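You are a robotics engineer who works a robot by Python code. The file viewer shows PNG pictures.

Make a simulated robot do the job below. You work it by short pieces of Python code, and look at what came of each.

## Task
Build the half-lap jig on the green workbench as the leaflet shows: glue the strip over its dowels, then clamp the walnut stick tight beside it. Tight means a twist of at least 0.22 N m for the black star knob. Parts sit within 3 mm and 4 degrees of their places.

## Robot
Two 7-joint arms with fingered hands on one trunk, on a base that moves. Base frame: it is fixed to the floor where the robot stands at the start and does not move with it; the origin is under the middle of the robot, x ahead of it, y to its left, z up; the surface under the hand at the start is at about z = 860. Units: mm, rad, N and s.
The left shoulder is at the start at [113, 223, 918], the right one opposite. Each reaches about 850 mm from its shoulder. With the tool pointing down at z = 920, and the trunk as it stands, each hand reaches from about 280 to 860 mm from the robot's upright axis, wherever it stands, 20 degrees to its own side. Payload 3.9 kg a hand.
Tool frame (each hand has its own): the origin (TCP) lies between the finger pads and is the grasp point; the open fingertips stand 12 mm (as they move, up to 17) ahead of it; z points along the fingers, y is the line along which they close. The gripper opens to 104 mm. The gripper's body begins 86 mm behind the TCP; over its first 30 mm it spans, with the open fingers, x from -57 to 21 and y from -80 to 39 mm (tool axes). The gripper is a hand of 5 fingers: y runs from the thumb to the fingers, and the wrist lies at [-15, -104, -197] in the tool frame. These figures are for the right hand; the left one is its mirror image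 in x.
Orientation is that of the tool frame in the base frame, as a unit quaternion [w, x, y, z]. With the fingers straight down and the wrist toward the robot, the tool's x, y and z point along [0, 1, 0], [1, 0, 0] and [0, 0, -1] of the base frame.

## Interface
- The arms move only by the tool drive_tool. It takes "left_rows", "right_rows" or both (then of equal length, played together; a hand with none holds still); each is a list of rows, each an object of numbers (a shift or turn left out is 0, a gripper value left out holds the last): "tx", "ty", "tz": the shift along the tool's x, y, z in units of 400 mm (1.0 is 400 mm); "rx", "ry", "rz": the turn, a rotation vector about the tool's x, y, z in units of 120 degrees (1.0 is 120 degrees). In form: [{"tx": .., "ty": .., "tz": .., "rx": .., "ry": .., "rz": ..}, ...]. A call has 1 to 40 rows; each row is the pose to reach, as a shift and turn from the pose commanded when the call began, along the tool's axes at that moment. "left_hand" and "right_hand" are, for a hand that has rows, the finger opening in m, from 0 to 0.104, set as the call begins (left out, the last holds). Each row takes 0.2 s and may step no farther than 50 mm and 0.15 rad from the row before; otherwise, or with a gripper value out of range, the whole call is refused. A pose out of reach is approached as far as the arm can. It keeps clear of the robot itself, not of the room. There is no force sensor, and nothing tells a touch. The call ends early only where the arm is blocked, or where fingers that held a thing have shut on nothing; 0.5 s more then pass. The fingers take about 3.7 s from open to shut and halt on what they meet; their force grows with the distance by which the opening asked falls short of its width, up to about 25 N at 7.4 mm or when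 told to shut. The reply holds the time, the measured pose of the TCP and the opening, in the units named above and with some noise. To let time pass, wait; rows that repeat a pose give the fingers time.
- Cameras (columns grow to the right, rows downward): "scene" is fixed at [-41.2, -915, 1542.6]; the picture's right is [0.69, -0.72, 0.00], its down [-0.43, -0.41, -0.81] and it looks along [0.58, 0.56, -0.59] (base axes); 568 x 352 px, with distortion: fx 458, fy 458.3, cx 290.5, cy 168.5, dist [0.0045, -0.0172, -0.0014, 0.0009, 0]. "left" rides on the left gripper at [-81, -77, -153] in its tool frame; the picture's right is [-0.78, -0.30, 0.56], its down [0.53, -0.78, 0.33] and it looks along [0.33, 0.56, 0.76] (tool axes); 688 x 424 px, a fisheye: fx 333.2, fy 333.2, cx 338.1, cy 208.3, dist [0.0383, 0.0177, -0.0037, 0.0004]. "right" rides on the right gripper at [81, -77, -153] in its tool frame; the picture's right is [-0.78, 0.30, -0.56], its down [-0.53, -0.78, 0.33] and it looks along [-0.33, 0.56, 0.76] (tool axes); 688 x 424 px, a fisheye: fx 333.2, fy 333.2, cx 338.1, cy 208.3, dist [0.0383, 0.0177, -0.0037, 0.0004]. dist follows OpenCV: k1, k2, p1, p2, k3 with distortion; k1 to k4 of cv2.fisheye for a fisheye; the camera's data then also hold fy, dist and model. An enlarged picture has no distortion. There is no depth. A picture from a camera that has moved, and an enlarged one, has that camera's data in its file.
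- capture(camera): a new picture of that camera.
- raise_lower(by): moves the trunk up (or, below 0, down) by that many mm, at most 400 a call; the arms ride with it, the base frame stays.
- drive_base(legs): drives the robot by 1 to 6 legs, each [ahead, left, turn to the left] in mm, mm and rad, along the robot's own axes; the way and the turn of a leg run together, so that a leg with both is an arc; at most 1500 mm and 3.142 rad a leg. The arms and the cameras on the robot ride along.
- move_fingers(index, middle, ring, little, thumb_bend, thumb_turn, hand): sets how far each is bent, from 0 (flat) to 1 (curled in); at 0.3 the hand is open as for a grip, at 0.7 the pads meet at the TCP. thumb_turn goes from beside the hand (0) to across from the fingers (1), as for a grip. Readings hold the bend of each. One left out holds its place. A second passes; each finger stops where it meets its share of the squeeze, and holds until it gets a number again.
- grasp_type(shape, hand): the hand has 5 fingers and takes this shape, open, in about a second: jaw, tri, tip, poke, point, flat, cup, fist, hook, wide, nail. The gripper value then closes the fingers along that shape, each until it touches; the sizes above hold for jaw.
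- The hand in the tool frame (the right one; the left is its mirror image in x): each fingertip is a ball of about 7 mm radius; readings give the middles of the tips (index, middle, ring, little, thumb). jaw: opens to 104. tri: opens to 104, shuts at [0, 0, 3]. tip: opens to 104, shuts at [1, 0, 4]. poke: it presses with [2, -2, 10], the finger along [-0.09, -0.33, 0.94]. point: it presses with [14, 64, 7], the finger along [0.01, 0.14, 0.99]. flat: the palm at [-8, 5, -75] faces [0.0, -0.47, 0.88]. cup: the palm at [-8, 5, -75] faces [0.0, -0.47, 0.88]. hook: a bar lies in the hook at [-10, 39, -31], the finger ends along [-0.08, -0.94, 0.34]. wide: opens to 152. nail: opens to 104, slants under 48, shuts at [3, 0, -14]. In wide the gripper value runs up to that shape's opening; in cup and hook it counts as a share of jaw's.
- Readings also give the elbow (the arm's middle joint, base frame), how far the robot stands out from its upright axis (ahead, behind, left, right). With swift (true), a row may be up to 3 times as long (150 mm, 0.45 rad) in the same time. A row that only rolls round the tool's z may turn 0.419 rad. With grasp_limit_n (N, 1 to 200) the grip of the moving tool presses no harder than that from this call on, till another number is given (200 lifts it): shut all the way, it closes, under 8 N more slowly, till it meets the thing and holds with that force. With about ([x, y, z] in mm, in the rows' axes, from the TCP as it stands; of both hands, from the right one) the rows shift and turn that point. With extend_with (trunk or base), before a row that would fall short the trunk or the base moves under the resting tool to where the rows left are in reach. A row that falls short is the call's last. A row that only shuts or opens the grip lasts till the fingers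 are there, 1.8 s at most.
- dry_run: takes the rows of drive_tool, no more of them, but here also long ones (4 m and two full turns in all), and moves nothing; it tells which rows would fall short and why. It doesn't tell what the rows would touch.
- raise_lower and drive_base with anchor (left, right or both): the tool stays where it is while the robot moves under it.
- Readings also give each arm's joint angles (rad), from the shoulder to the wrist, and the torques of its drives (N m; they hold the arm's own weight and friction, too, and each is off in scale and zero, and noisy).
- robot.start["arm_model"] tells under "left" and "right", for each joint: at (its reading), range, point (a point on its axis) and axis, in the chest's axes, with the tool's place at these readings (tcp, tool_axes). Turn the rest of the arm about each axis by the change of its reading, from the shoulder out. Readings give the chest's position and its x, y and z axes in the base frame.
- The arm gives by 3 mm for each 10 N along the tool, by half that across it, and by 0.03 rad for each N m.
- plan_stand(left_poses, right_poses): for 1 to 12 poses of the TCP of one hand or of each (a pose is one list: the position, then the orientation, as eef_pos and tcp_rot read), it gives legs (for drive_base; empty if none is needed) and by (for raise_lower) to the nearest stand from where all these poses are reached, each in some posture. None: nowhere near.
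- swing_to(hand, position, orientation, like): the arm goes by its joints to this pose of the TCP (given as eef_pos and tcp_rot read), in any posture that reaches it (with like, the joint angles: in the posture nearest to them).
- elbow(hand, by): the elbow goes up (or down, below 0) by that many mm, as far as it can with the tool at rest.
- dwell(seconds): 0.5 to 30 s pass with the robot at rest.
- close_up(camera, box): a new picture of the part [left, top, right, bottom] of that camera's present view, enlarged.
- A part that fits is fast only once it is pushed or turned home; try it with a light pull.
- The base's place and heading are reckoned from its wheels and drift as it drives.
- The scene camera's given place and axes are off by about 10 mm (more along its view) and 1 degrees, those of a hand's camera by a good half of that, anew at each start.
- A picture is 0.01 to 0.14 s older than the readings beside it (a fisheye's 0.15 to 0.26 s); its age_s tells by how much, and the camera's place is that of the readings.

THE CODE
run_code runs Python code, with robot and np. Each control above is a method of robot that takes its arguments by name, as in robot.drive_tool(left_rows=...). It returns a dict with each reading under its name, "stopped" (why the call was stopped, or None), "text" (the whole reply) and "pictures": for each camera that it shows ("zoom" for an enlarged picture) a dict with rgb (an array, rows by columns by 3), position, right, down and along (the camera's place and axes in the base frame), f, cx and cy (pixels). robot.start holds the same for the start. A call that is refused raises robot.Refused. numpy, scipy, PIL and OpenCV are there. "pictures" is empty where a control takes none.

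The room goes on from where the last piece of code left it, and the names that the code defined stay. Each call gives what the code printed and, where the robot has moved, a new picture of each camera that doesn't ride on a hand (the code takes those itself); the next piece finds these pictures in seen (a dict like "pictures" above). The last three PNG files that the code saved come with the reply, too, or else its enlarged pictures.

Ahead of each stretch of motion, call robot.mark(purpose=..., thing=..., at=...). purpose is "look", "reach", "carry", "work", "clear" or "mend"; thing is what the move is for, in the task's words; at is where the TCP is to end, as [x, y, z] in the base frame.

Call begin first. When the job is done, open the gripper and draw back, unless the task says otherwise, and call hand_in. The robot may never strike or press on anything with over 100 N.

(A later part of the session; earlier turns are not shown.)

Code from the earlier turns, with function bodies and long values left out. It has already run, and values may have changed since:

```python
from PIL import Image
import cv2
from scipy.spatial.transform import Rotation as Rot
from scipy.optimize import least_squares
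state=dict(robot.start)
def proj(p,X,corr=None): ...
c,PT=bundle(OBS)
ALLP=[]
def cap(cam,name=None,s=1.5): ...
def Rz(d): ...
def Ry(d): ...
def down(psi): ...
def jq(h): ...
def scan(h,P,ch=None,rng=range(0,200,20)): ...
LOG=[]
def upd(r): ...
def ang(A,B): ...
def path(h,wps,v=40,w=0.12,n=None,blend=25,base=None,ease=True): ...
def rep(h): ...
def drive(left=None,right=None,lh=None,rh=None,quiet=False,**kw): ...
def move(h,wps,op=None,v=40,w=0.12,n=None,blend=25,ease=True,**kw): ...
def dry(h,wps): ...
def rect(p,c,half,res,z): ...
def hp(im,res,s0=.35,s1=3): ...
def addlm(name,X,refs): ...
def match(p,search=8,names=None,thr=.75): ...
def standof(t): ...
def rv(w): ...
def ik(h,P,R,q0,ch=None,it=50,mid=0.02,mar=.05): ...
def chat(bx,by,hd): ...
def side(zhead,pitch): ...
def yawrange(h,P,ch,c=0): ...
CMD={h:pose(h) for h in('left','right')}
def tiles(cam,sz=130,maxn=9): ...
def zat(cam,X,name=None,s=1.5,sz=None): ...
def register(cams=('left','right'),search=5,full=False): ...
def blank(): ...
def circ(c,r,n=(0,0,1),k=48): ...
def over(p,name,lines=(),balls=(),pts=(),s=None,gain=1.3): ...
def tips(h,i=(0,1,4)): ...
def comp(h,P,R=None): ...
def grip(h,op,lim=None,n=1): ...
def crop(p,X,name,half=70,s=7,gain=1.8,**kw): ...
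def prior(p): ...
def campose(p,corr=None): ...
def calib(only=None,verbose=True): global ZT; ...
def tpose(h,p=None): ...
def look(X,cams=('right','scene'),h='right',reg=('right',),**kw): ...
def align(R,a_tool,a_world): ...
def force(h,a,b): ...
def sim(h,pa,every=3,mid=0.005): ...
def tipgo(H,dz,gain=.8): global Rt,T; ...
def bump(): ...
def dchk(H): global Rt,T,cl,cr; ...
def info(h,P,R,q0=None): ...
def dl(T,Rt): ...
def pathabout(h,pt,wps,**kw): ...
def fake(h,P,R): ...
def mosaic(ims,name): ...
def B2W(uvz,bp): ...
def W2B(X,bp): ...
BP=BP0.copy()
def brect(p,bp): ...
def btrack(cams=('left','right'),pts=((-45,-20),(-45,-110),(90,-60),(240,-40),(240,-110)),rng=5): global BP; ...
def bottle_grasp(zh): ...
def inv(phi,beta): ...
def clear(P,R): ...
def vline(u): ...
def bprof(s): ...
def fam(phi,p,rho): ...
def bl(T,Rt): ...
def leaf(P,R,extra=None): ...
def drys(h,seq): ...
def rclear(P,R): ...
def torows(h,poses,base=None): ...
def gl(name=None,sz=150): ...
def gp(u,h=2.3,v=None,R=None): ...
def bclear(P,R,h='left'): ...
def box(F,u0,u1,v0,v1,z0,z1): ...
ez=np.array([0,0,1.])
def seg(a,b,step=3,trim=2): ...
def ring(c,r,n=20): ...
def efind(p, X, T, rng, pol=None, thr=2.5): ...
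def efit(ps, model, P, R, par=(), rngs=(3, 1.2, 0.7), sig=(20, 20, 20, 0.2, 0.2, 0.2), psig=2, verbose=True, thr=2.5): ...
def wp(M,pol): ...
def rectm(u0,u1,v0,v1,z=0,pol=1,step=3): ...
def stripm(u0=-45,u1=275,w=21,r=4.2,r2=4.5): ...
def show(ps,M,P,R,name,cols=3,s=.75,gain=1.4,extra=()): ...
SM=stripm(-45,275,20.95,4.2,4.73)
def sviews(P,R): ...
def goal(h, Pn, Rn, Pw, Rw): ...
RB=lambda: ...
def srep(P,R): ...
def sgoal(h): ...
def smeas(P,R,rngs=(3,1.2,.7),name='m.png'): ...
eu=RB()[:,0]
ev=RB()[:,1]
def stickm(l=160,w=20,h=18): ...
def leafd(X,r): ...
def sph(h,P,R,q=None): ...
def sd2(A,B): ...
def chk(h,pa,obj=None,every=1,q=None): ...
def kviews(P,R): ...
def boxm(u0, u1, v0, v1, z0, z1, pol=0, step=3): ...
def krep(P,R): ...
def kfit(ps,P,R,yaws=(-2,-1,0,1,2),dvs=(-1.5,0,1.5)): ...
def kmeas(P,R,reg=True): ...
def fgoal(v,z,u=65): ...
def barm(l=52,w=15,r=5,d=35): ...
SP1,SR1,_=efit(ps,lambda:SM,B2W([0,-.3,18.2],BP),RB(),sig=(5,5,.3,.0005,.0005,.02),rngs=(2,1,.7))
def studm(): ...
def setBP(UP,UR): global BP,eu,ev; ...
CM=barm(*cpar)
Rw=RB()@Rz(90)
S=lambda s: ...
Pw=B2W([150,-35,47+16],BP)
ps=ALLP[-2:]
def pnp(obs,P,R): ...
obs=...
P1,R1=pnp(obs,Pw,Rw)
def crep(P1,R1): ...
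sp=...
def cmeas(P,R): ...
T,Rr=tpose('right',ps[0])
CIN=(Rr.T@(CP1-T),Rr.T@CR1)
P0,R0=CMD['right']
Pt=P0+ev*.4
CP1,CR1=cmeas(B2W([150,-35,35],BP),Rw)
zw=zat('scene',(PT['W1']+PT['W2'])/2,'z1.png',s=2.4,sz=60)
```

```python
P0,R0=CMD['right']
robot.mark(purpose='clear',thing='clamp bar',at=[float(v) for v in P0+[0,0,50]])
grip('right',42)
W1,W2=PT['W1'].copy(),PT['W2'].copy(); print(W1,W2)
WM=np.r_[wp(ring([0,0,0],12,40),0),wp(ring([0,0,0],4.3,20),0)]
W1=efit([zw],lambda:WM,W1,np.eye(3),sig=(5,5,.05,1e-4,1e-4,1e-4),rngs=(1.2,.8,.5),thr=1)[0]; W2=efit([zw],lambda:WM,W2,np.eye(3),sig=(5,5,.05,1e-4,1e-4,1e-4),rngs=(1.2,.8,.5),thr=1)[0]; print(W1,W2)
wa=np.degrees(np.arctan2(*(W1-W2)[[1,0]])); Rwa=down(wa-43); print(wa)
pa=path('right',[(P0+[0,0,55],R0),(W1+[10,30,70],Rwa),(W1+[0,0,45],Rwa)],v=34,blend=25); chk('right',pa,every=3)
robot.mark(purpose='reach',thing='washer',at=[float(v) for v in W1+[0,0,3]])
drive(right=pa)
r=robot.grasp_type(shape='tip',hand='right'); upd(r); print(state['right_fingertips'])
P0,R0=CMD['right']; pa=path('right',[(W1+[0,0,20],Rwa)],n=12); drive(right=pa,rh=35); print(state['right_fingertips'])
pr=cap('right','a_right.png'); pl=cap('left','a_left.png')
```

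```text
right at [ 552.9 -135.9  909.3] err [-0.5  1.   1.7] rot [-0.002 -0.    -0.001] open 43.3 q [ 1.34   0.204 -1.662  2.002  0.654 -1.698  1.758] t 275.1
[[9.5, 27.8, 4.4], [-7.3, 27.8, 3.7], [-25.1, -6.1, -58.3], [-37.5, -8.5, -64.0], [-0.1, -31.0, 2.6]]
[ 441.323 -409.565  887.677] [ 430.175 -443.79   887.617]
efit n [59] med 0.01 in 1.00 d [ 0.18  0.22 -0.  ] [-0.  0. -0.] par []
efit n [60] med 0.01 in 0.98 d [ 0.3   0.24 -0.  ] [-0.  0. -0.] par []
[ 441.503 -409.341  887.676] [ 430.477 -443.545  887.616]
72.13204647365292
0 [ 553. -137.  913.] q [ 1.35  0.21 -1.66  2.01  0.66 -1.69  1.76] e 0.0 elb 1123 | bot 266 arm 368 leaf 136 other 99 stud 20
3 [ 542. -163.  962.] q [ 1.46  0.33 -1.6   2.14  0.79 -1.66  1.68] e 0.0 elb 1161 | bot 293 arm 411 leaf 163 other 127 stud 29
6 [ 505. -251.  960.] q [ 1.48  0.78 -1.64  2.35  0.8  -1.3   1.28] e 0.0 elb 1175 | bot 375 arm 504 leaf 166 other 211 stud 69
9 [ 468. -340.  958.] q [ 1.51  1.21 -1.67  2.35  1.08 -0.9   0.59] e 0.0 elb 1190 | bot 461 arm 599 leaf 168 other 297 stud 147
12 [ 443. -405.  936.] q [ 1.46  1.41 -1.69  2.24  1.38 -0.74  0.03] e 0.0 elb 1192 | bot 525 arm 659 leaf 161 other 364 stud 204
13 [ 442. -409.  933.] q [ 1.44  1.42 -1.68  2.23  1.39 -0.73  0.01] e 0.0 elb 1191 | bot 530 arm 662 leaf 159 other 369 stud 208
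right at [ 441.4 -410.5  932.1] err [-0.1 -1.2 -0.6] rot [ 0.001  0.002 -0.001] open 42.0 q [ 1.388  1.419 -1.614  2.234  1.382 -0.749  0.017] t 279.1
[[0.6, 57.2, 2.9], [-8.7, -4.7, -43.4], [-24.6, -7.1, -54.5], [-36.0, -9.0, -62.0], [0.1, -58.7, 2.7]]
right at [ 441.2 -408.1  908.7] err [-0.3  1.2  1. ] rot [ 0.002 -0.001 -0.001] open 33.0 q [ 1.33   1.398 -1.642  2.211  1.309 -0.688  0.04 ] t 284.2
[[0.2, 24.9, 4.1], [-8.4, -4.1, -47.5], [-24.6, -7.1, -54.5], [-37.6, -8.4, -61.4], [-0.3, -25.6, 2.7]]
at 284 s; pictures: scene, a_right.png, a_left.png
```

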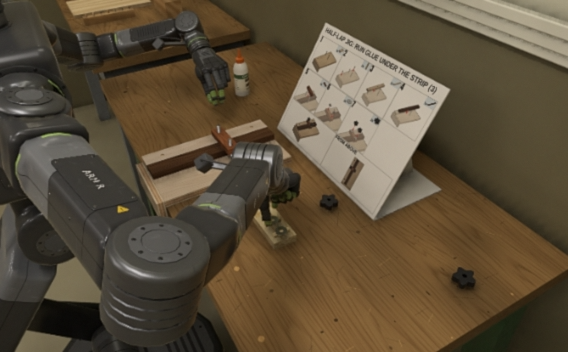

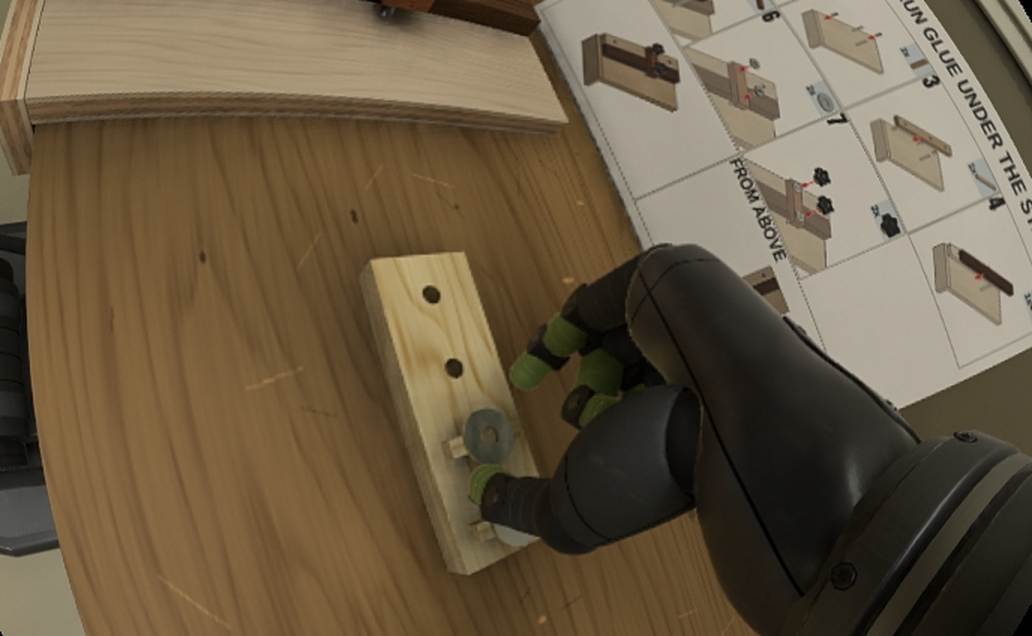

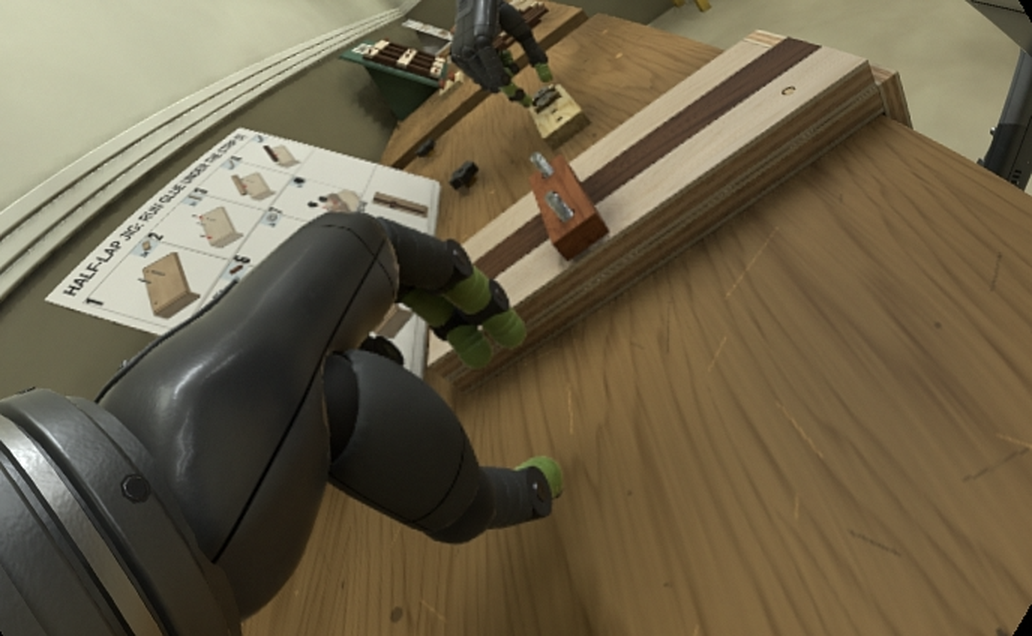

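```python
def wviews(W): return [zat('right',W,sz=150),zat('left',W,sz=110),zat('scene',W,sz=60)]
def wshow(ps,W,R=np.eye(3),name='m.png'):
    ims=[]
    for p in ps:
        C=campose(p)[0]; half=int(min(40*p['f']/np.linalg.norm(W-C),p['rgb'].shape[0]//2)); 
        im=crop(p,W,None,half=half,s=260/half,gain=1.7,lines=[circ(W,12,R[:,2]),circ(W,4.3,R[:,2])],balls=tips('right',(0,4)))['im']; ims.append(cv2.resize(im,(520,520)))
    Image.fromarray(np.hstack(ims)).save(name)
register(); ps=wviews(W1); W1=efit(ps[:2],lambda:WM,W1,np.eye(3),sig=(5,5,.3,1e-4,1e-4,1e-4),rngs=(1.2,.8,.5),thr=1)[0]
Gw=W1+[0,0,-1+3.3]; Pc,_=comp('right',Gw); print(Gw,Pc)
pa=path('right',[(Pc+[0,0,9],Rwa),(Pc,Rwa)],n=6,blend=3); drive(right=pa+[pa[-1]]*2)
register(); ps=wviews(W1); wshow(ps,W1); print('tcp-G in tool',Rwa.T@(tpose('right')[0]-Gw),[(Rwa.T@(c-W1+[0,0,1])).round(1) for c,r in tips('right',(0,4))]); print(force('right',LOG[-2],LOG[-1]))
```

```text
[8, 22, 0, 0, 2, 1, 1, 4, 0, 1, 0]
('left', 284.2) 33 med 0.05 bad 0 vs tcp [-0.4  1.4 -1. ] vs cam [ 0.6 -0.4  1.6] [-0.6 -0.8  0.2]
('right', 284.2) 6 med 0.06 bad 0 vs tcp [ 0.8  0.3 -1.4] vs cam [-0.5 -0.9 -0. ] [-0.4 -0.7 -1.2]
efit n [58, 60] med 0.04 in 0.97 d [-0.27 -0.27  0.43] [-0. -0. -0.] par []
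[ 441.231 -409.607  890.407] [ 440.719 -411.151  890.788]
right at [ 441.5 -410.3  890.8] err [0.8 0.9 0. ] rot [ 0.001  0.002 -0.001] open 33.0 q [ 1.36   1.386 -1.731  2.187  1.276 -0.634  0.044] t 285.9
[7, 21, 0, 0, 2, 1, 2, 2, 2, 1, 2, 1, 0]
('left', 285.9) 31 med 0.03 bad 0 vs tcp [-0.5  1.4 -1. ] vs cam [ 0.5 -0.4  1.7] [-0.5 -0.9  0.2]
('right', 285.9) 10 med 0.08 bad 1 vs tcp [-0.4  0.6  0. ] vs cam [ 0.3 -0.3  0.1] [ 0.9 -1.1 -0.7]
tcp-G in tool [-0.018 -0.112 -0.404] [array([ 0.1, 24.8,  0.3]), array([ -0.3, -25.7,  -0.9])]
(array([ 3.4,  1.9, -2.6]), array([ 0.01, -1.45,  0.18, -0.06,  0.13,  0.02, -0.09]))
at 286 s; pictures: scene, m.png
```

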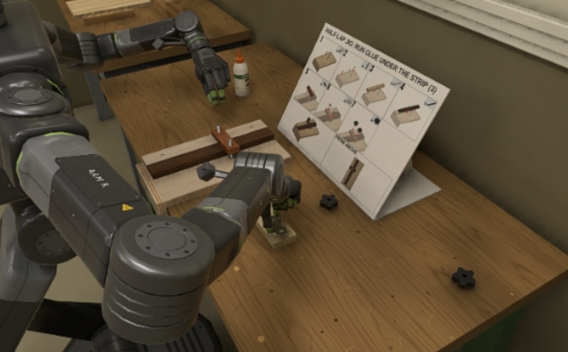

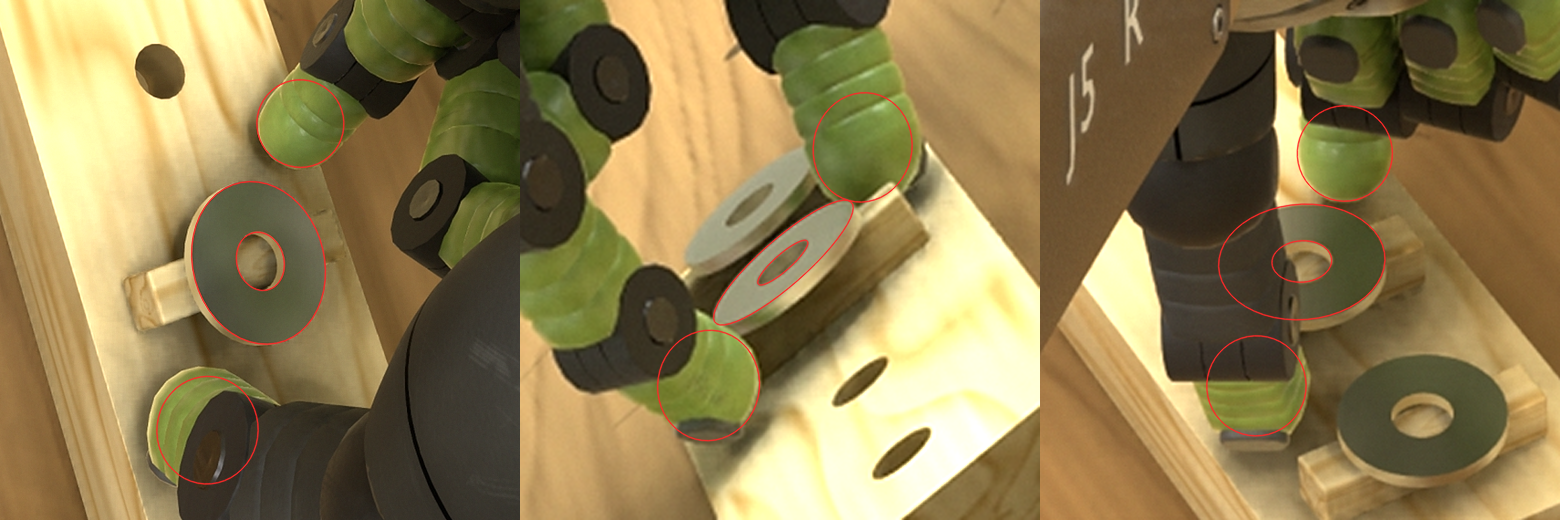

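```python
grip('right',0,5)
def wmeas(W,R=np.eye(3),use=(0,1,2),rngs=(2,1,.5),reg=True):
    if reg: register()
    ps=wviews(W); W,R,_=efit([ps[i] for i in use],lambda:WM,W,R,sig=(5,5,5,.3,.3,1e-4),rngs=rngs,thr=1); wshow(ps,W,R); T,Rr=tpose('right')
    print('washer',W,'normal',R[:,2].round(3),'in tool',(Rr.T@(W-T)).round(1),'in board',W2B(W,BP).round(2)); return W,R
W,WR=wmeas(W1)
```

```text
right at [ 441.4 -410.2  890.8] err [0.7 1.  0. ] rot [ 0.002 -0.001 -0.001] open 21.0 q [ 1.36   1.386 -1.731  2.189  1.276 -0.634  0.044] t 287.2
[[-0.5, 16.4, 4.1], [-8.8, -3.3, -51.2], [-24.7, -6.5, -59.2], [-36.3, -7.9, -65.4], [0.5, -15.2, 1.8]]
[7, 21, 0, 0, 2, 1, 2, 2, 3, 1, 2, 1, 0]
('left', 287.2) 31 med 0.04 bad 0 vs tcp [-0.4  1.4 -1. ] vs cam [ 0.5 -0.3  1.6] [-0.6 -0.8  0.1]
('right', 287.2) 11 med 0.10 bad 1 vs tcp [-0.1  0.6  0. ] vs cam [ 0.4 -0.2  0.1] [ 0.9  0.  -0.6]
efit n [32, 39, 17] med 0.13 in 0.75 d [ 0.63 -1.55  0.66] [-2.18 -4.9  -0.  ] par []
washer [ 441.858 -411.158  888.763] normal [-0.085  0.038  0.996] in tool [-1.7 -0.3  2. ] in board [ 126.36 -330.43   10.96]
at 287 s; pictures: scene, m.png
```

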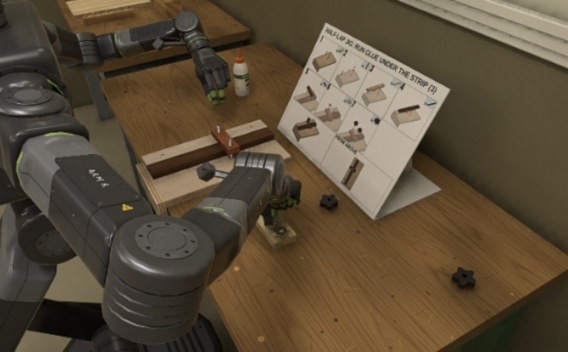

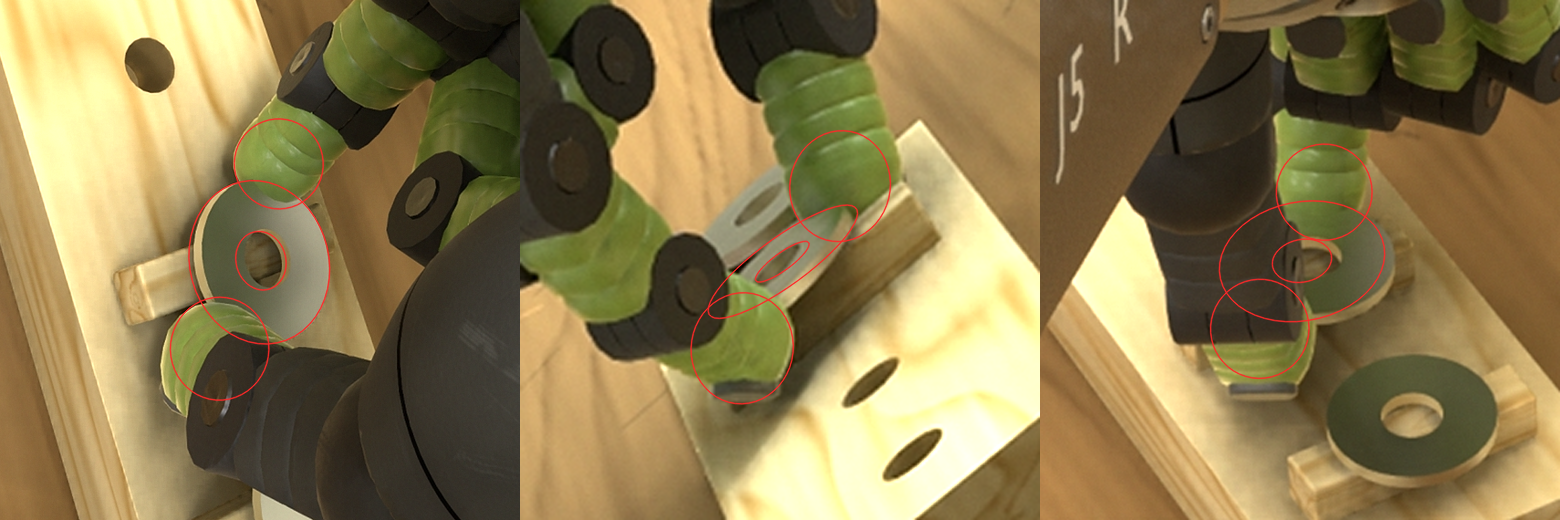

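```python
def wfit(ps,W,R,span=2.5):
    # hole first (smallest pattern), by a grid of starts
    best=None
    for dx in np.arange(-span,span+.1,.8):
        for dy in np.arange(-span,span+.1,.8):
            for dz in np.arange(-span+.9,span-.8,.8):
                X=W+[dx,dy,dz]+WM[:,:3]@R.T; n=sum(efind(p,X,WM[:,3:6]@R.T,.65,None,1.5)[2].sum() for p in ps)
                if best is None or n>best[0]: best=(n,W+[dx,dy,dz])
    return efit(ps,lambda:WM,best[1],R,sig=(5,5,5,.3,.3,1e-4),rngs=(.8,.6,.5),thr=1)[:2]
def wmeas(W,R=np.eye(3),use=(0,1,2),reg=True,span=2.5):
    if reg: register()
    ps=wviews(W); W,R=wfit([ps[i] for i in use],W,R,span); wshow(ps,W,R); T,Rr=tpose('right')
    print('washer',W,'normal',R[:,2].round(3),'in tool',(Rr.T@(W-T)).round(1),'in board',W2B(W,BP).round(2)); return W,R
W,WR=wmeas(W1-Rwa[:,0]*2.5,reg=False)
```

```text
efit n [56, 48, 33] med 0.05 in 0.89 d [-0.04 -0.46 -0.15] [1.29 2.6  0.  ] par []
washer [ 443.113 -411.546  888.756] normal [ 0.045 -0.023  0.999] in tool [-2.6  0.7  2.1] in board [ 127.67 -330.42   10.96]
at 287 s; pictures: m.png
```

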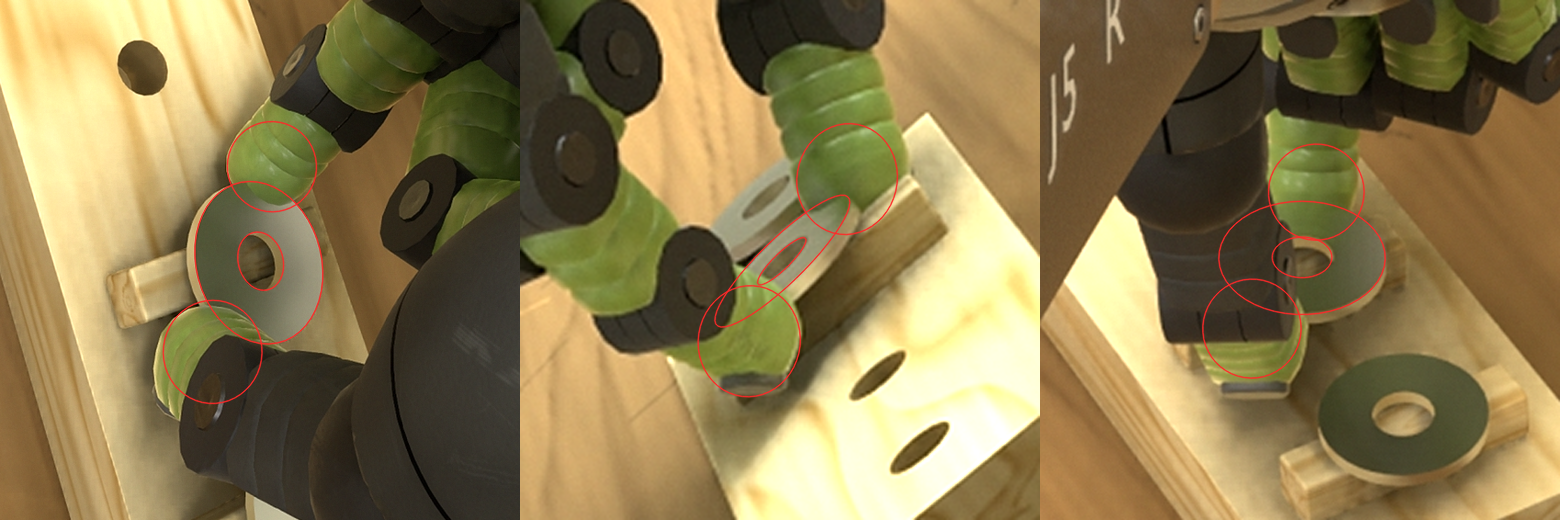

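```python
P0,R0=CMD['right']; T,Rr=tpose('right'); WIN=(Rr.T@(W-T),Rr.T@WR)
Ww=B2W([150,0,52.2+2+5],BP); Pt,Rt=goal('right',W,np.eye(3),Ww,np.eye(3)); Pt=Pt+(T-P0)*.5
robot.mark(purpose='carry',thing='washer',at=[float(v) for v in Pt-[0,0,15]])
pa=path('right',[(P0+[0,0,50],R0),(P0*.5+Pt*.5+[0,0,50],R0),(Pt+[0,0,30],Rt),(Pt,Rt)],v=26,blend=18); drive(right=pa+[pa[-1]]*2)
def wnow(use=(0,1)):
    global WIN
    register(); T,Rr=tpose('right'); W,WR=wmeas(T+Rr@WIN[0],Rr@WIN[1],use=use,reg=False); WIN=(Rr.T@(W-T),Rr.T@WR); return W,WR
W,WR=wnow()
```

```text
right at [ 562.6 -101.2  939. ] err [ 0.4  1.  -0. ] rot [ 0.     0.    -0.001] open 17.7 q [ 1.428  0.333 -1.616  1.997  0.864 -1.138  0.976] t 292.4
[1, 19, 0, 1, 2, 1, 6, 0, 8, 5, 0, 4]
('left', 292.4) 24 med 0.04 bad 1 vs tcp [0.7 1.1 0.6] vs cam [-0.9 -0.1  1.3] [ 0.1  0.8 -0.5]
('right', 292.4) 23 med 0.07 bad 0 vs tcp [0.8 1.4 0.1] vs cam [ 0.6 -0.6 -0.2] [0.7 1.6 0.1]
efit n [51, 39] med 0.05 in 0.94 d [-0.07  0.13  0.24] [ 0.07 -0.71 -0.  ] par []
washer [ 565.854 -101.76   935.722] normal [ 0.035 -0.022  0.999] in tool [-2.9  1.2  3.4] in board [150.97   1.98  57.92]
at 292 s; pictures: scene, m.png
```

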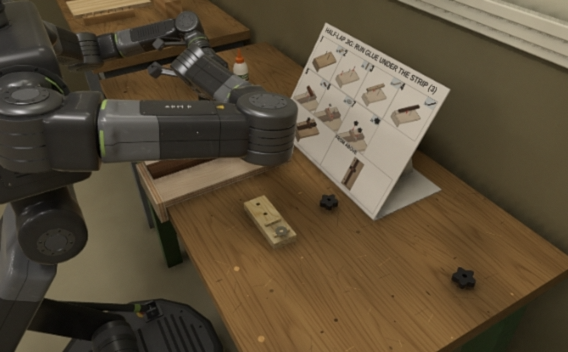

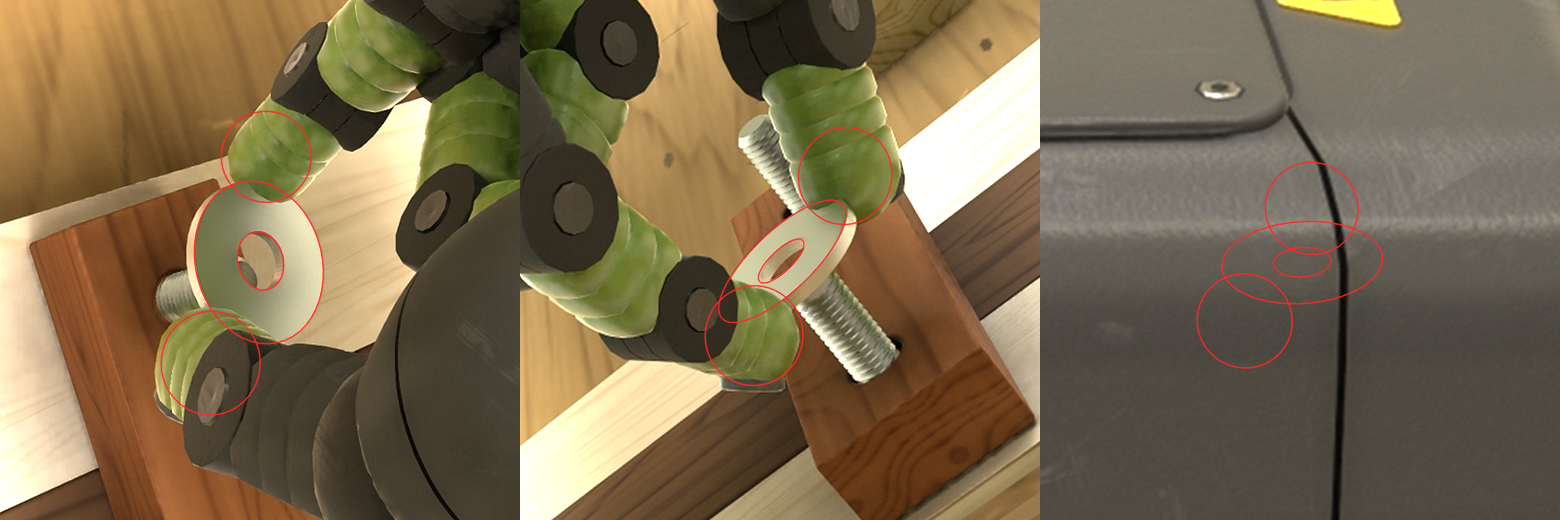

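```python
SOFF=np.array([0.18,-0.2,18.1])
def jig(scene=True):
    global BP,eu,ev
    sp=[zat('left',B2W([u,0,18],BP),sz=130) for u in(-10,90,200)]+([zat('scene',B2W([0,-20,18],BP),sz=70)] if scene else [])+[zat('right',B2W([u,0,18],BP),sz=150) for u in(0,240)]
    a,b,_=efit(sp,lambda:SM,B2W(SOFF,BP),RB(),sig=(5,5,.2,.0005,.0005,.02),rngs=(2.5,1,.6)); y=np.arctan2(b[1,0],b[0,0])
    BP=np.r_[(a-Rz(np.degrees(y))@SOFF)[:2],y]; eu,ev=RB()[:,0],RB()[:,1]
jig(); print(W2B(W,BP))
Pt,Rt=goal('right',W,np.eye(3),B2W([150,0,55],BP),np.eye(3)); drive(right=[(Pt+[0,0,d],Rt) for d in(2,1,0,0,0)])
W,WR=wnow()
```

```text
efit n [105, 83, 65, 19, 93, 16] med 0.05 in 0.92 d [-0.05  0.06 -0.07] [-0.03  0.01 -0.02] par []
[151.017   1.973  57.922]
right at [ 560.8 -102.   935.7] err [ 0.2  1.7 -0.4] rot [ 0.     0.    -0.001] open 18.0 q [ 1.422  0.339 -1.618  2.     0.857 -1.136  0.976] t 293.7
[2, 19, 0, 1, 2, 1, 6, 6, 0, 8, 0, 4]
('left', 293.7) 25 med 0.05 bad 1 vs tcp [0.6 1.1 0.6] vs cam [-0.9 -0.1  1.2] [ 0.   0.7 -0.5]
('right', 293.7) 24 med 0.05 bad 0 vs tcp [ 0.5 -0.1  0.7] vs cam [-1.6 -0.8 -0.4] [-0.1  1.4 -0.2]
efit n [43, 40] med 0.05 in 0.89 d [ 0.23 -0.25  0.25] [0.5  0.14 0.  ] par []
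washer [ 563.158 -103.608  933.206] normal [ 0.038 -0.031  0.999] in tool [-2.2  0.9  3.2] in board [149.01  -0.6   55.41]
at 294 s; pictures: scene, m.png
```

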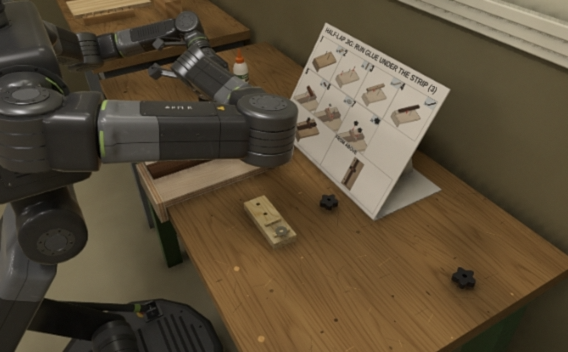

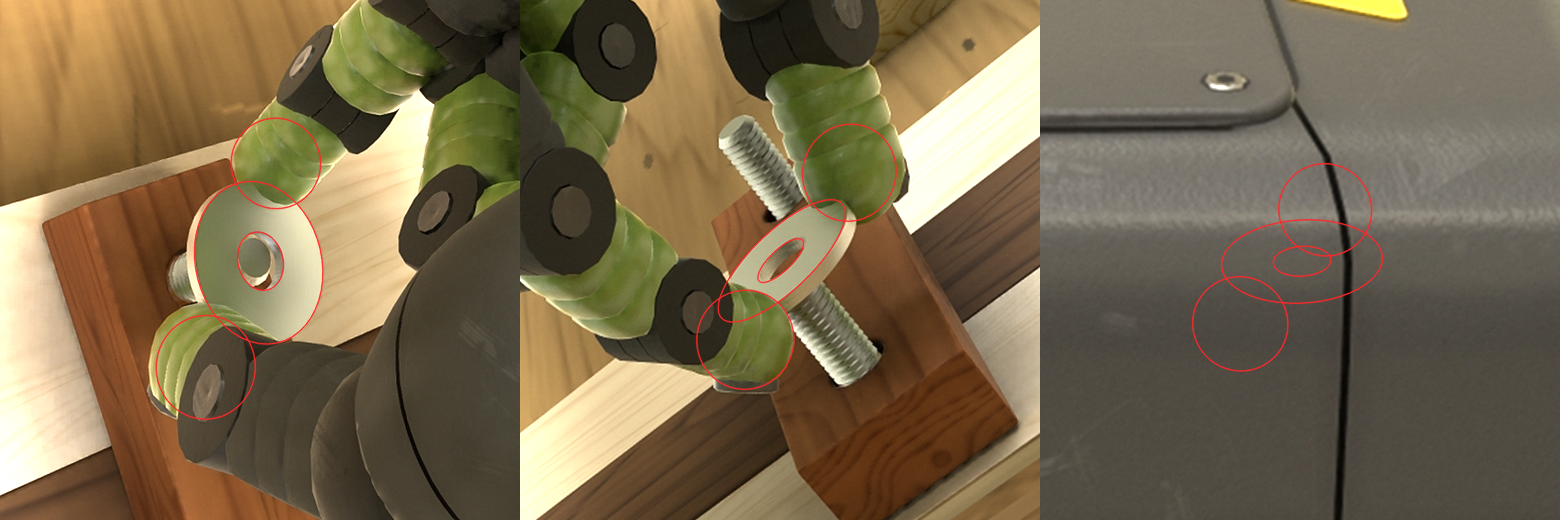

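```python
P0,R0=CMD['right']; Pt=P0+eu*.7+ev*.4; drive(right=[(Pt-[0,0,d],R0) for d in(0,.5,1.5,3,4.5,6,6)])
W,WR=wnow()
```

```text
right at [ 562.4 -102.8  930.1] err [ 1.   0.8 -0. ] rot [ 0.001  0.002 -0.001] open 18.0 q [ 1.422  0.339 -1.641  1.993  0.845 -1.117  0.984] t 295.4
[0, 17, 0, 1, 2, 1, 5, 0, 6, 7, 0, 4]
('left', 295.4) 21 med 0.04 bad 1 vs tcp [0.7 1.1 0.6] vs cam [-0.8 -0.1  1.2] [-0.1  0.6 -0.4]
('right', 295.4) 22 med 0.05 bad 0 vs tcp [-1.   0.5  0.5] vs cam [-0.3  0.1  1.2] [ 1.6 -0.5  0.5]
efit n [45, 37] med 0.06 in 0.78 d [0.22 0.07 0.19] [-1.33 -0.54  0.  ] par []
washer [ 564.206 -103.813  927.634] normal [ 0.028 -0.008  1.   ] in tool [-2.7  1.7  3. ] in board [150.07  -0.48  49.83]
at 295 s; pictures: scene, m.png
```

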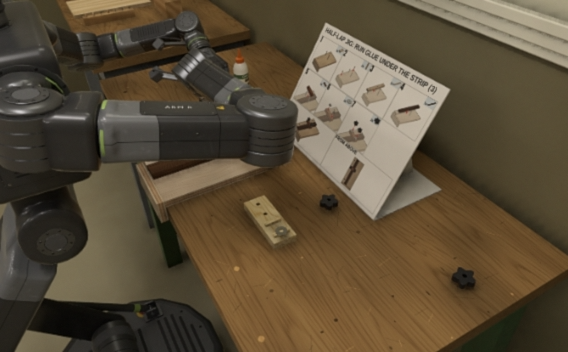

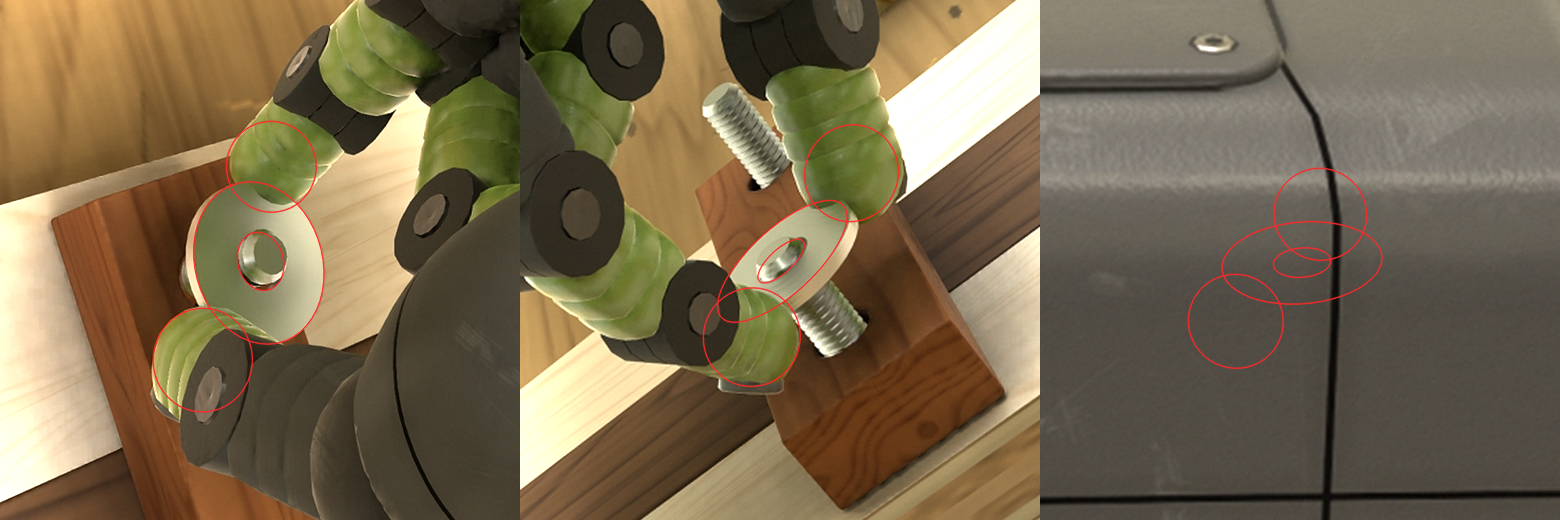

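```python
P0,R0=CMD['right']; drive(right=[(P0+ev*.3-[0,0,d],R0) for d in(2,4,5.3)],quiet=True)
robot.mark(purpose='clear',thing='washer',at=[float(v) for v in P0+[0,0,40]])
grip('right',35)
W,WR=wmeas(B2W([150,0,36.2],BP),use=(0,1))
```

```text
right at [ 561.5 -104.1  924.6] err [-0.  -0.8 -0.2] rot [ 0.     0.    -0.001] open 34.0 q [ 1.412  0.339 -1.648  1.988  0.831 -1.11   0.984] t 297.8
[[0.0, 23.5, 3.8], [-9.3, -4.3, -47.8], [-24.8, -7.5, -56.2], [-37.5, -7.3, -62.8], [-0.4, -24.8, 3.2]]
[0, 17, 0, 1, 2, 1, 8, 3, 0, 6]
('left', 297.8) 21 med 0.03 bad 1 vs tcp [0.5 1.  0.7] vs cam [-1.  -0.2  1.3] [-0.   0.6 -0.5]
('right', 297.8) 17 med 0.06 bad 0 vs tcp [ 0.6  1.7 -0.2] vs cam [-1.1  0.1  0.6] [ 1.3  0.6 -1. ]
efit n [53, 48] med 0.07 in 0.91 d [-0.16  0.37  0.57] [-1.36 -0.53  0.  ] par []
washer [ 564.025 -103.066  914.571] normal [-0.009  0.024  1.   ] in tool [-1.5  1.4  9.8] in board [149.67   0.17  36.77]
at 298 s; pictures: scene, m.png
```

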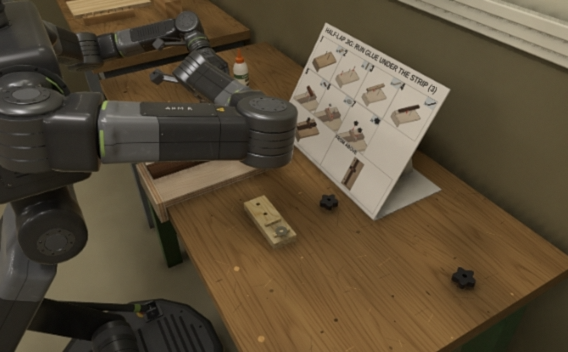

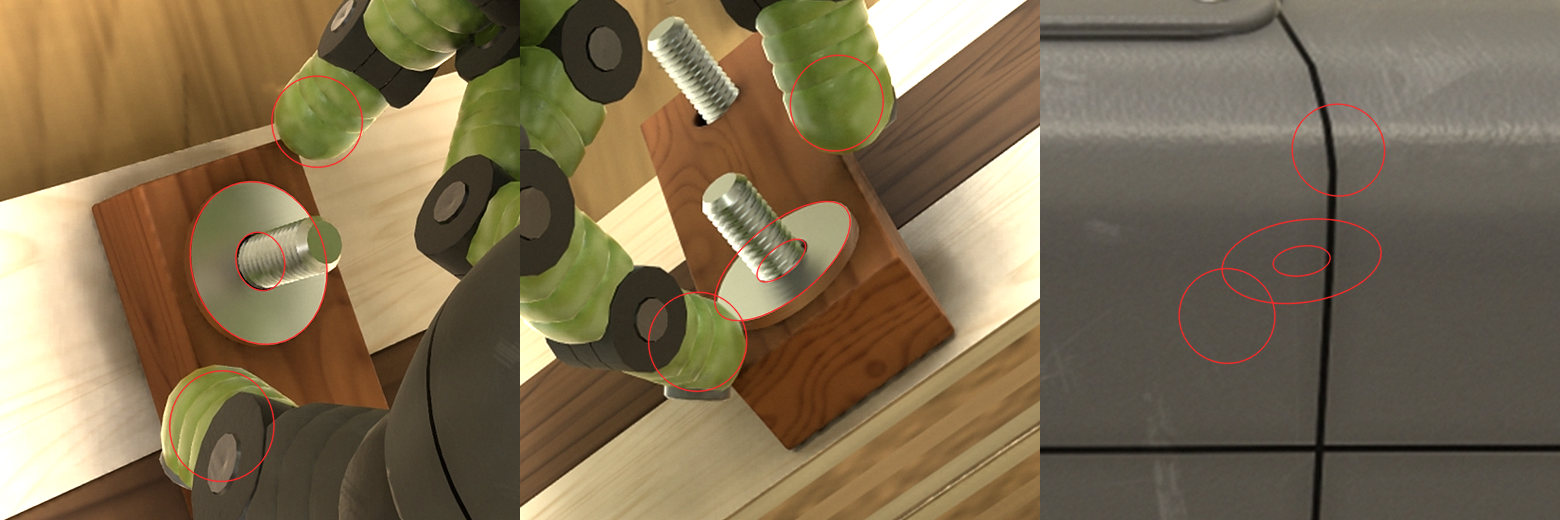

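```python
P0,R0=CMD['right']; W2=W2+[-.27,-.27,.43]; Gw=W2+[0,0,2.3]-Rwa[:,0]*.5
robot.mark(purpose='reach',thing='washer',at=[float(v) for v in Gw])
pa=path('right',[(P0+[0,0,42],R0),(Gw+[12,40,65],Rwa),(Gw+[-.5,-1.5,35],Rwa),(Gw+[-.5,-1.5,16],Rwa)],v=32,blend=18); drive(right=pa+[pa[-1]])
register(); ps=wviews(W2); W2=efit(ps[:2],lambda:WM,W2,np.eye(3),sig=(5,5,.3,1e-4,1e-4,1e-4),rngs=(1.2,.8,.5),thr=1)[0]
Gw=W2+[0,0,2.1]-Rwa[:,0]*.5; Pc,_=comp('right',Gw); print(Gw,Pc)
pa=path('right',[(Pc+[0,0,9],Rwa),(Pc,Rwa)],n=5,blend=3); drive(right=pa+[pa[-1]]*2)
register(); ps=wviews(W2); wshow(ps,W2); print('tcp-G in tool',Rwa.T@(tpose('right')[0]-Gw),[(Rwa.T@(c-W2+[0,0,1])).round(1) for c,r in tips('right',(0,4))])
```

```text
right at [ 430.4 -443.4  904.6] err [ 0.4  2.4 -1.7] rot [ 0.002 -0.001 -0.001] open 34.2 q [ 1.368  1.475 -1.686  2.149  1.475 -0.66  -0.18 ] t 302.3
[8, 22, 0, 0, 2, 1, 4, 3, 3, 0, 1, 0]
('left', 302.3) 33 med 0.04 bad 0 vs tcp [-1.   1.1 -0.5] vs cam [-0.3 -0.7  0.6] [ 0.6  0.6 -0. ]
('right', 302.3) 11 med 0.05 bad 0 vs tcp [-0.9 -1.4 -0.4] vs cam [-1.2 -1.7 -0.3] [-0.1 -0.7 -1.1]
efit n [59, 60] med 0.01 in 0.96 d [-0.15  0.05  0.02] [-0. -0. -0.] par []
[ 430.296 -444.206  890.161] [ 430.778 -445.207  892.299]
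right at [ 431.8 -444.   892. ] err [ 1.   1.2 -0.3] rot [ 0.002 -0.001 -0.001] open 34.2 q [ 1.342  1.461 -1.7    2.135  1.45  -0.627 -0.176] t 303.8
[7, 21, 0, 0, 2, 1, 3, 4, 3, 0, 4, 1, 2]
('left', 303.8) 31 med 0.04 bad 0 vs tcp [-1.   1.1 -0.5] vs cam [-0.3 -0.7  0.6] [-0.5 -0.2  0.2]
('right', 303.8) 17 med 0.05 bad 0 vs tcp [-0.3  0.2  0.1] vs cam [-1.7 -2.3  0.4] [ 1.1 -0.6 -0.6]
tcp-G in tool [-0.214  1.207 -1.907] [array([-1.3, 26.4, -1. ]), array([ -1.1, -23.6,  -1.7])]
at 304 s; pictures: scene, m.png
```

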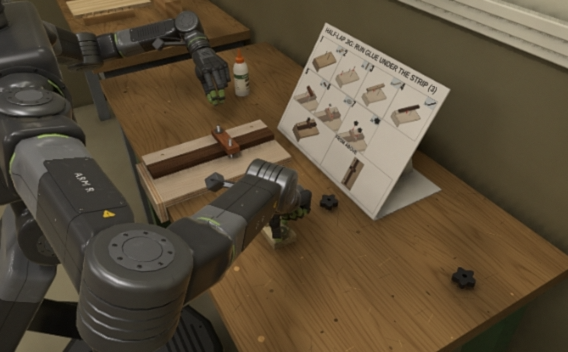

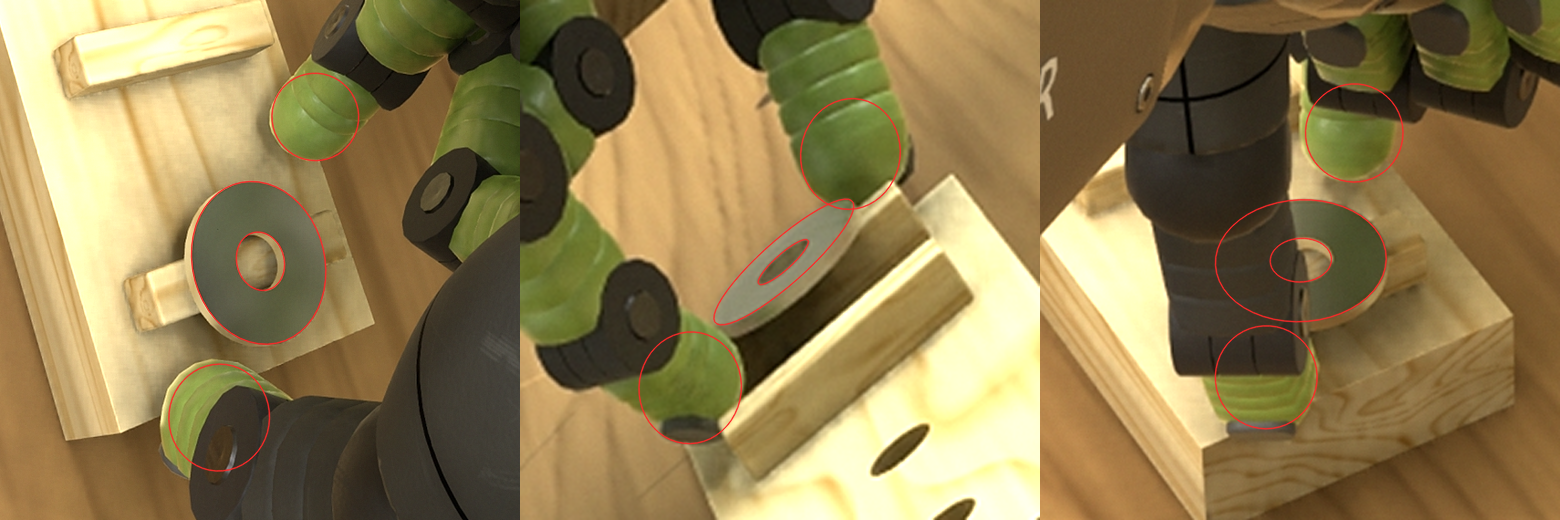

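```python
P0,R0=CMD['right']; Pt=P0-[0,0,1.8]-Rwa[:,1]*1.0; drive(right=[(Pt,R0)],rh=31,quiet=True); grip('right',0,5)
W,WR=wmeas(W2-Rwa[:,0]*.8); T,Rr=tpose('right'); WIN=(Rr.T@(W-T),Rr.T@WR)
```

```text
right at [ 430.3 -445.6  892.7] err [0.4 0.1 2.2] rot [ 0.002 -0.001 -0.001] open 19.8 q [ 1.34   1.464 -1.7    2.136  1.449 -0.625 -0.178] t 305.8
[[0.7, 15.0, 4.0], [-9.2, -2.6, -51.4], [-25.8, -7.3, -59.8], [-35.3, -6.7, -65.6], [0.0, -18.2, 3.7]]
[7, 21, 0, 0, 2, 1, 4, 4, 3, 0, 4, 2, 2]
('left', 305.8) 31 med 0.04 bad 0 vs tcp [-1.   1.1 -0.5] vs cam [-0.3 -0.8  0.6] [ 0.6  0.7 -0. ]
('right', 305.8) 19 med 0.06 bad 1 vs tcp [-0.1  1.8 -1.4] vs cam [-0.9 -0.7 -0. ] [ 1.5 -0.2 -0.1]
efit n [51, 52, 34] med 0.06 in 0.87 d [-0.29 -0.22 -0.  ] [ 1.81 -0.93  0.  ] par []
washer [ 430.849 -445.589  888.056] normal [-0.016 -0.032  0.999] in tool [-1.8 -0.3  3.2] in board [ 126.44 -366.59   10.26]
at 306 s; pictures: scene, m.png
```

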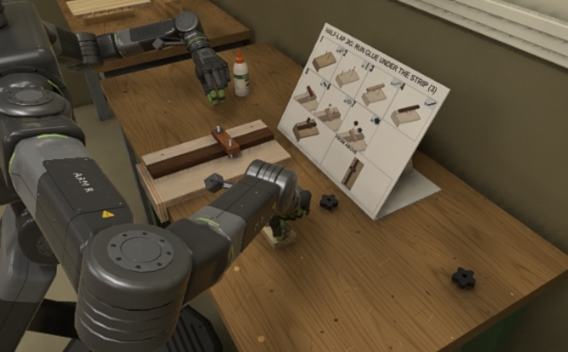

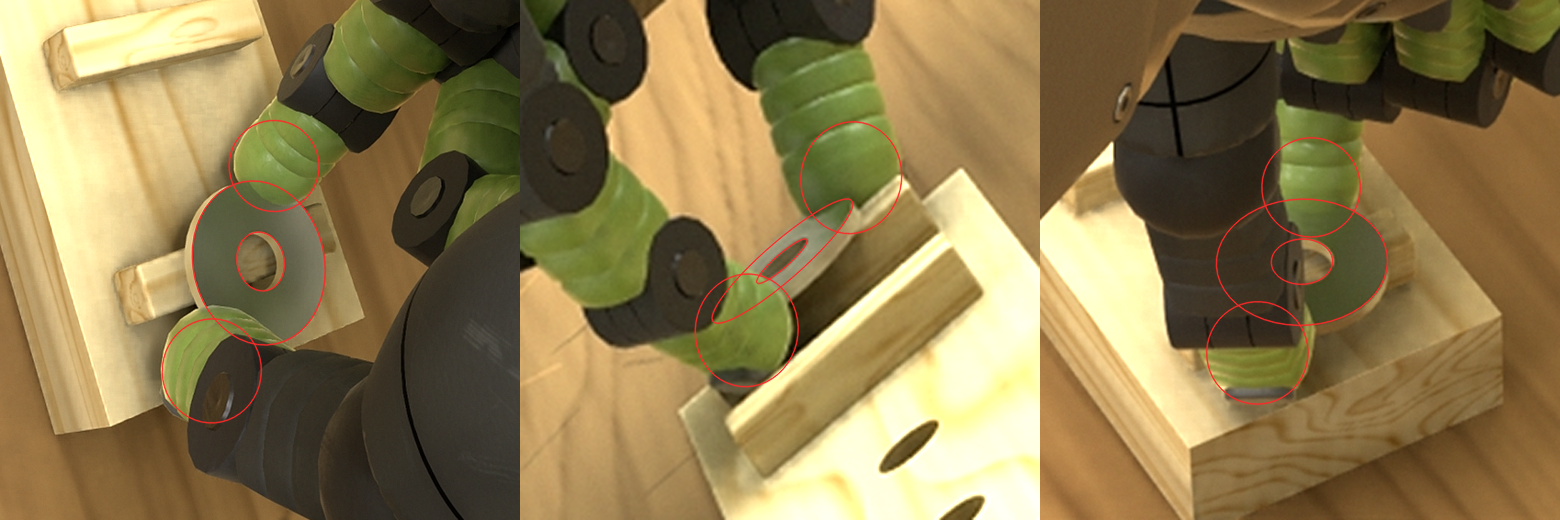

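```python
P0,R0=CMD['right']; Ww=B2W([150,-70,52.2+2+4],BP); Pt=Ww-R0@WIN[0]-[.6,1.8,0]; Rt=R0
robot.mark(purpose='carry',thing='washer',at=[float(v) for v in Pt-[0,0,14]])
pa=path('right',[(P0+[0,0,50],R0),(P0*.5+Pt*.5+[0,0,50],R0),(Pt+[0,0,30],Rt),(Pt,Rt)],v=26,blend=18); drive(right=pa+[pa[-1]]*2)
W,WR=wnow()
```

```text
STOPPED stopped in row 5 (right hand): the held thing left the tool; the commanded pose is now the measured one
time_s: 307.1
left_eef_pos: [644.3, 5.0, 929.2]
left_tcp_rot: [0.186, 0.97, -0.152, -0.029]
left_opening: 47.0
left_shape: tri
left_bend: [0.53, 0.53, 0.95, 0.96, 0.5, 1.0]
left_fingertips: [[-8.7, 28.5, 4.3], [9.3, 29.9, 3.5], [25.8, -7.7, -55.8], [36.2, -6.9, -61.9], [-0.2, -31.0, 1.5]]
left_joint angles: [0.628, 0.881, -0.55, 1.604, 1.972, -1.349, -1.225]
left_joint torques: [10.72, 6.2, 6.39, 2.38, 0.94, 0.35, -0.06]
left_elbow: [465.2, 340.8, 1033.7]
right_eef_pos: [434.6, -437.9, 940.5]
right_tcp_rot: [0.0, 0.507, 0.862, 0.0]
right_opening: 0.0
right_shape: tip
right_bend: [0.68, 0.93, 0
right at [ 434.6 -437.9  940.5] err [-107.3 -267.8    1.3] rot [ 0.     0.    -0.001] open 0.0 q [ 1.412  1.484 -1.611  2.19   1.517 -0.757 -0.141] t 307.1
[8, 22, 0, 0, 2, 1, 5, 2, 0, 3, 1, 2]
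('left', 307.1) 33 med 0.05 bad 0 vs tcp [-1.2  1.1 -0.3] vs cam [-0.4 -0.7  0.8] [-0.6 -0.2  0.2]
('right', 307.1) 13 med 0.06 bad 0 vs tcp [-1.   0.7 -1.5] vs cam [-1.4 -0.6 -0.4] [ 0.7 -0.7  0. ]
efit n [12, 32] med 0.09 in 0.75 d [0.4  0.71 0.38] [-2.81  2.87  0.  ] par []
washer [ 436.149 -439.918  937.839] normal [0.033 0.019 0.999] in tool [-3.6  0.9  1.2] in board [ 129.77 -359.58   60.04]
at 307 s; pictures: scene, m.png
```

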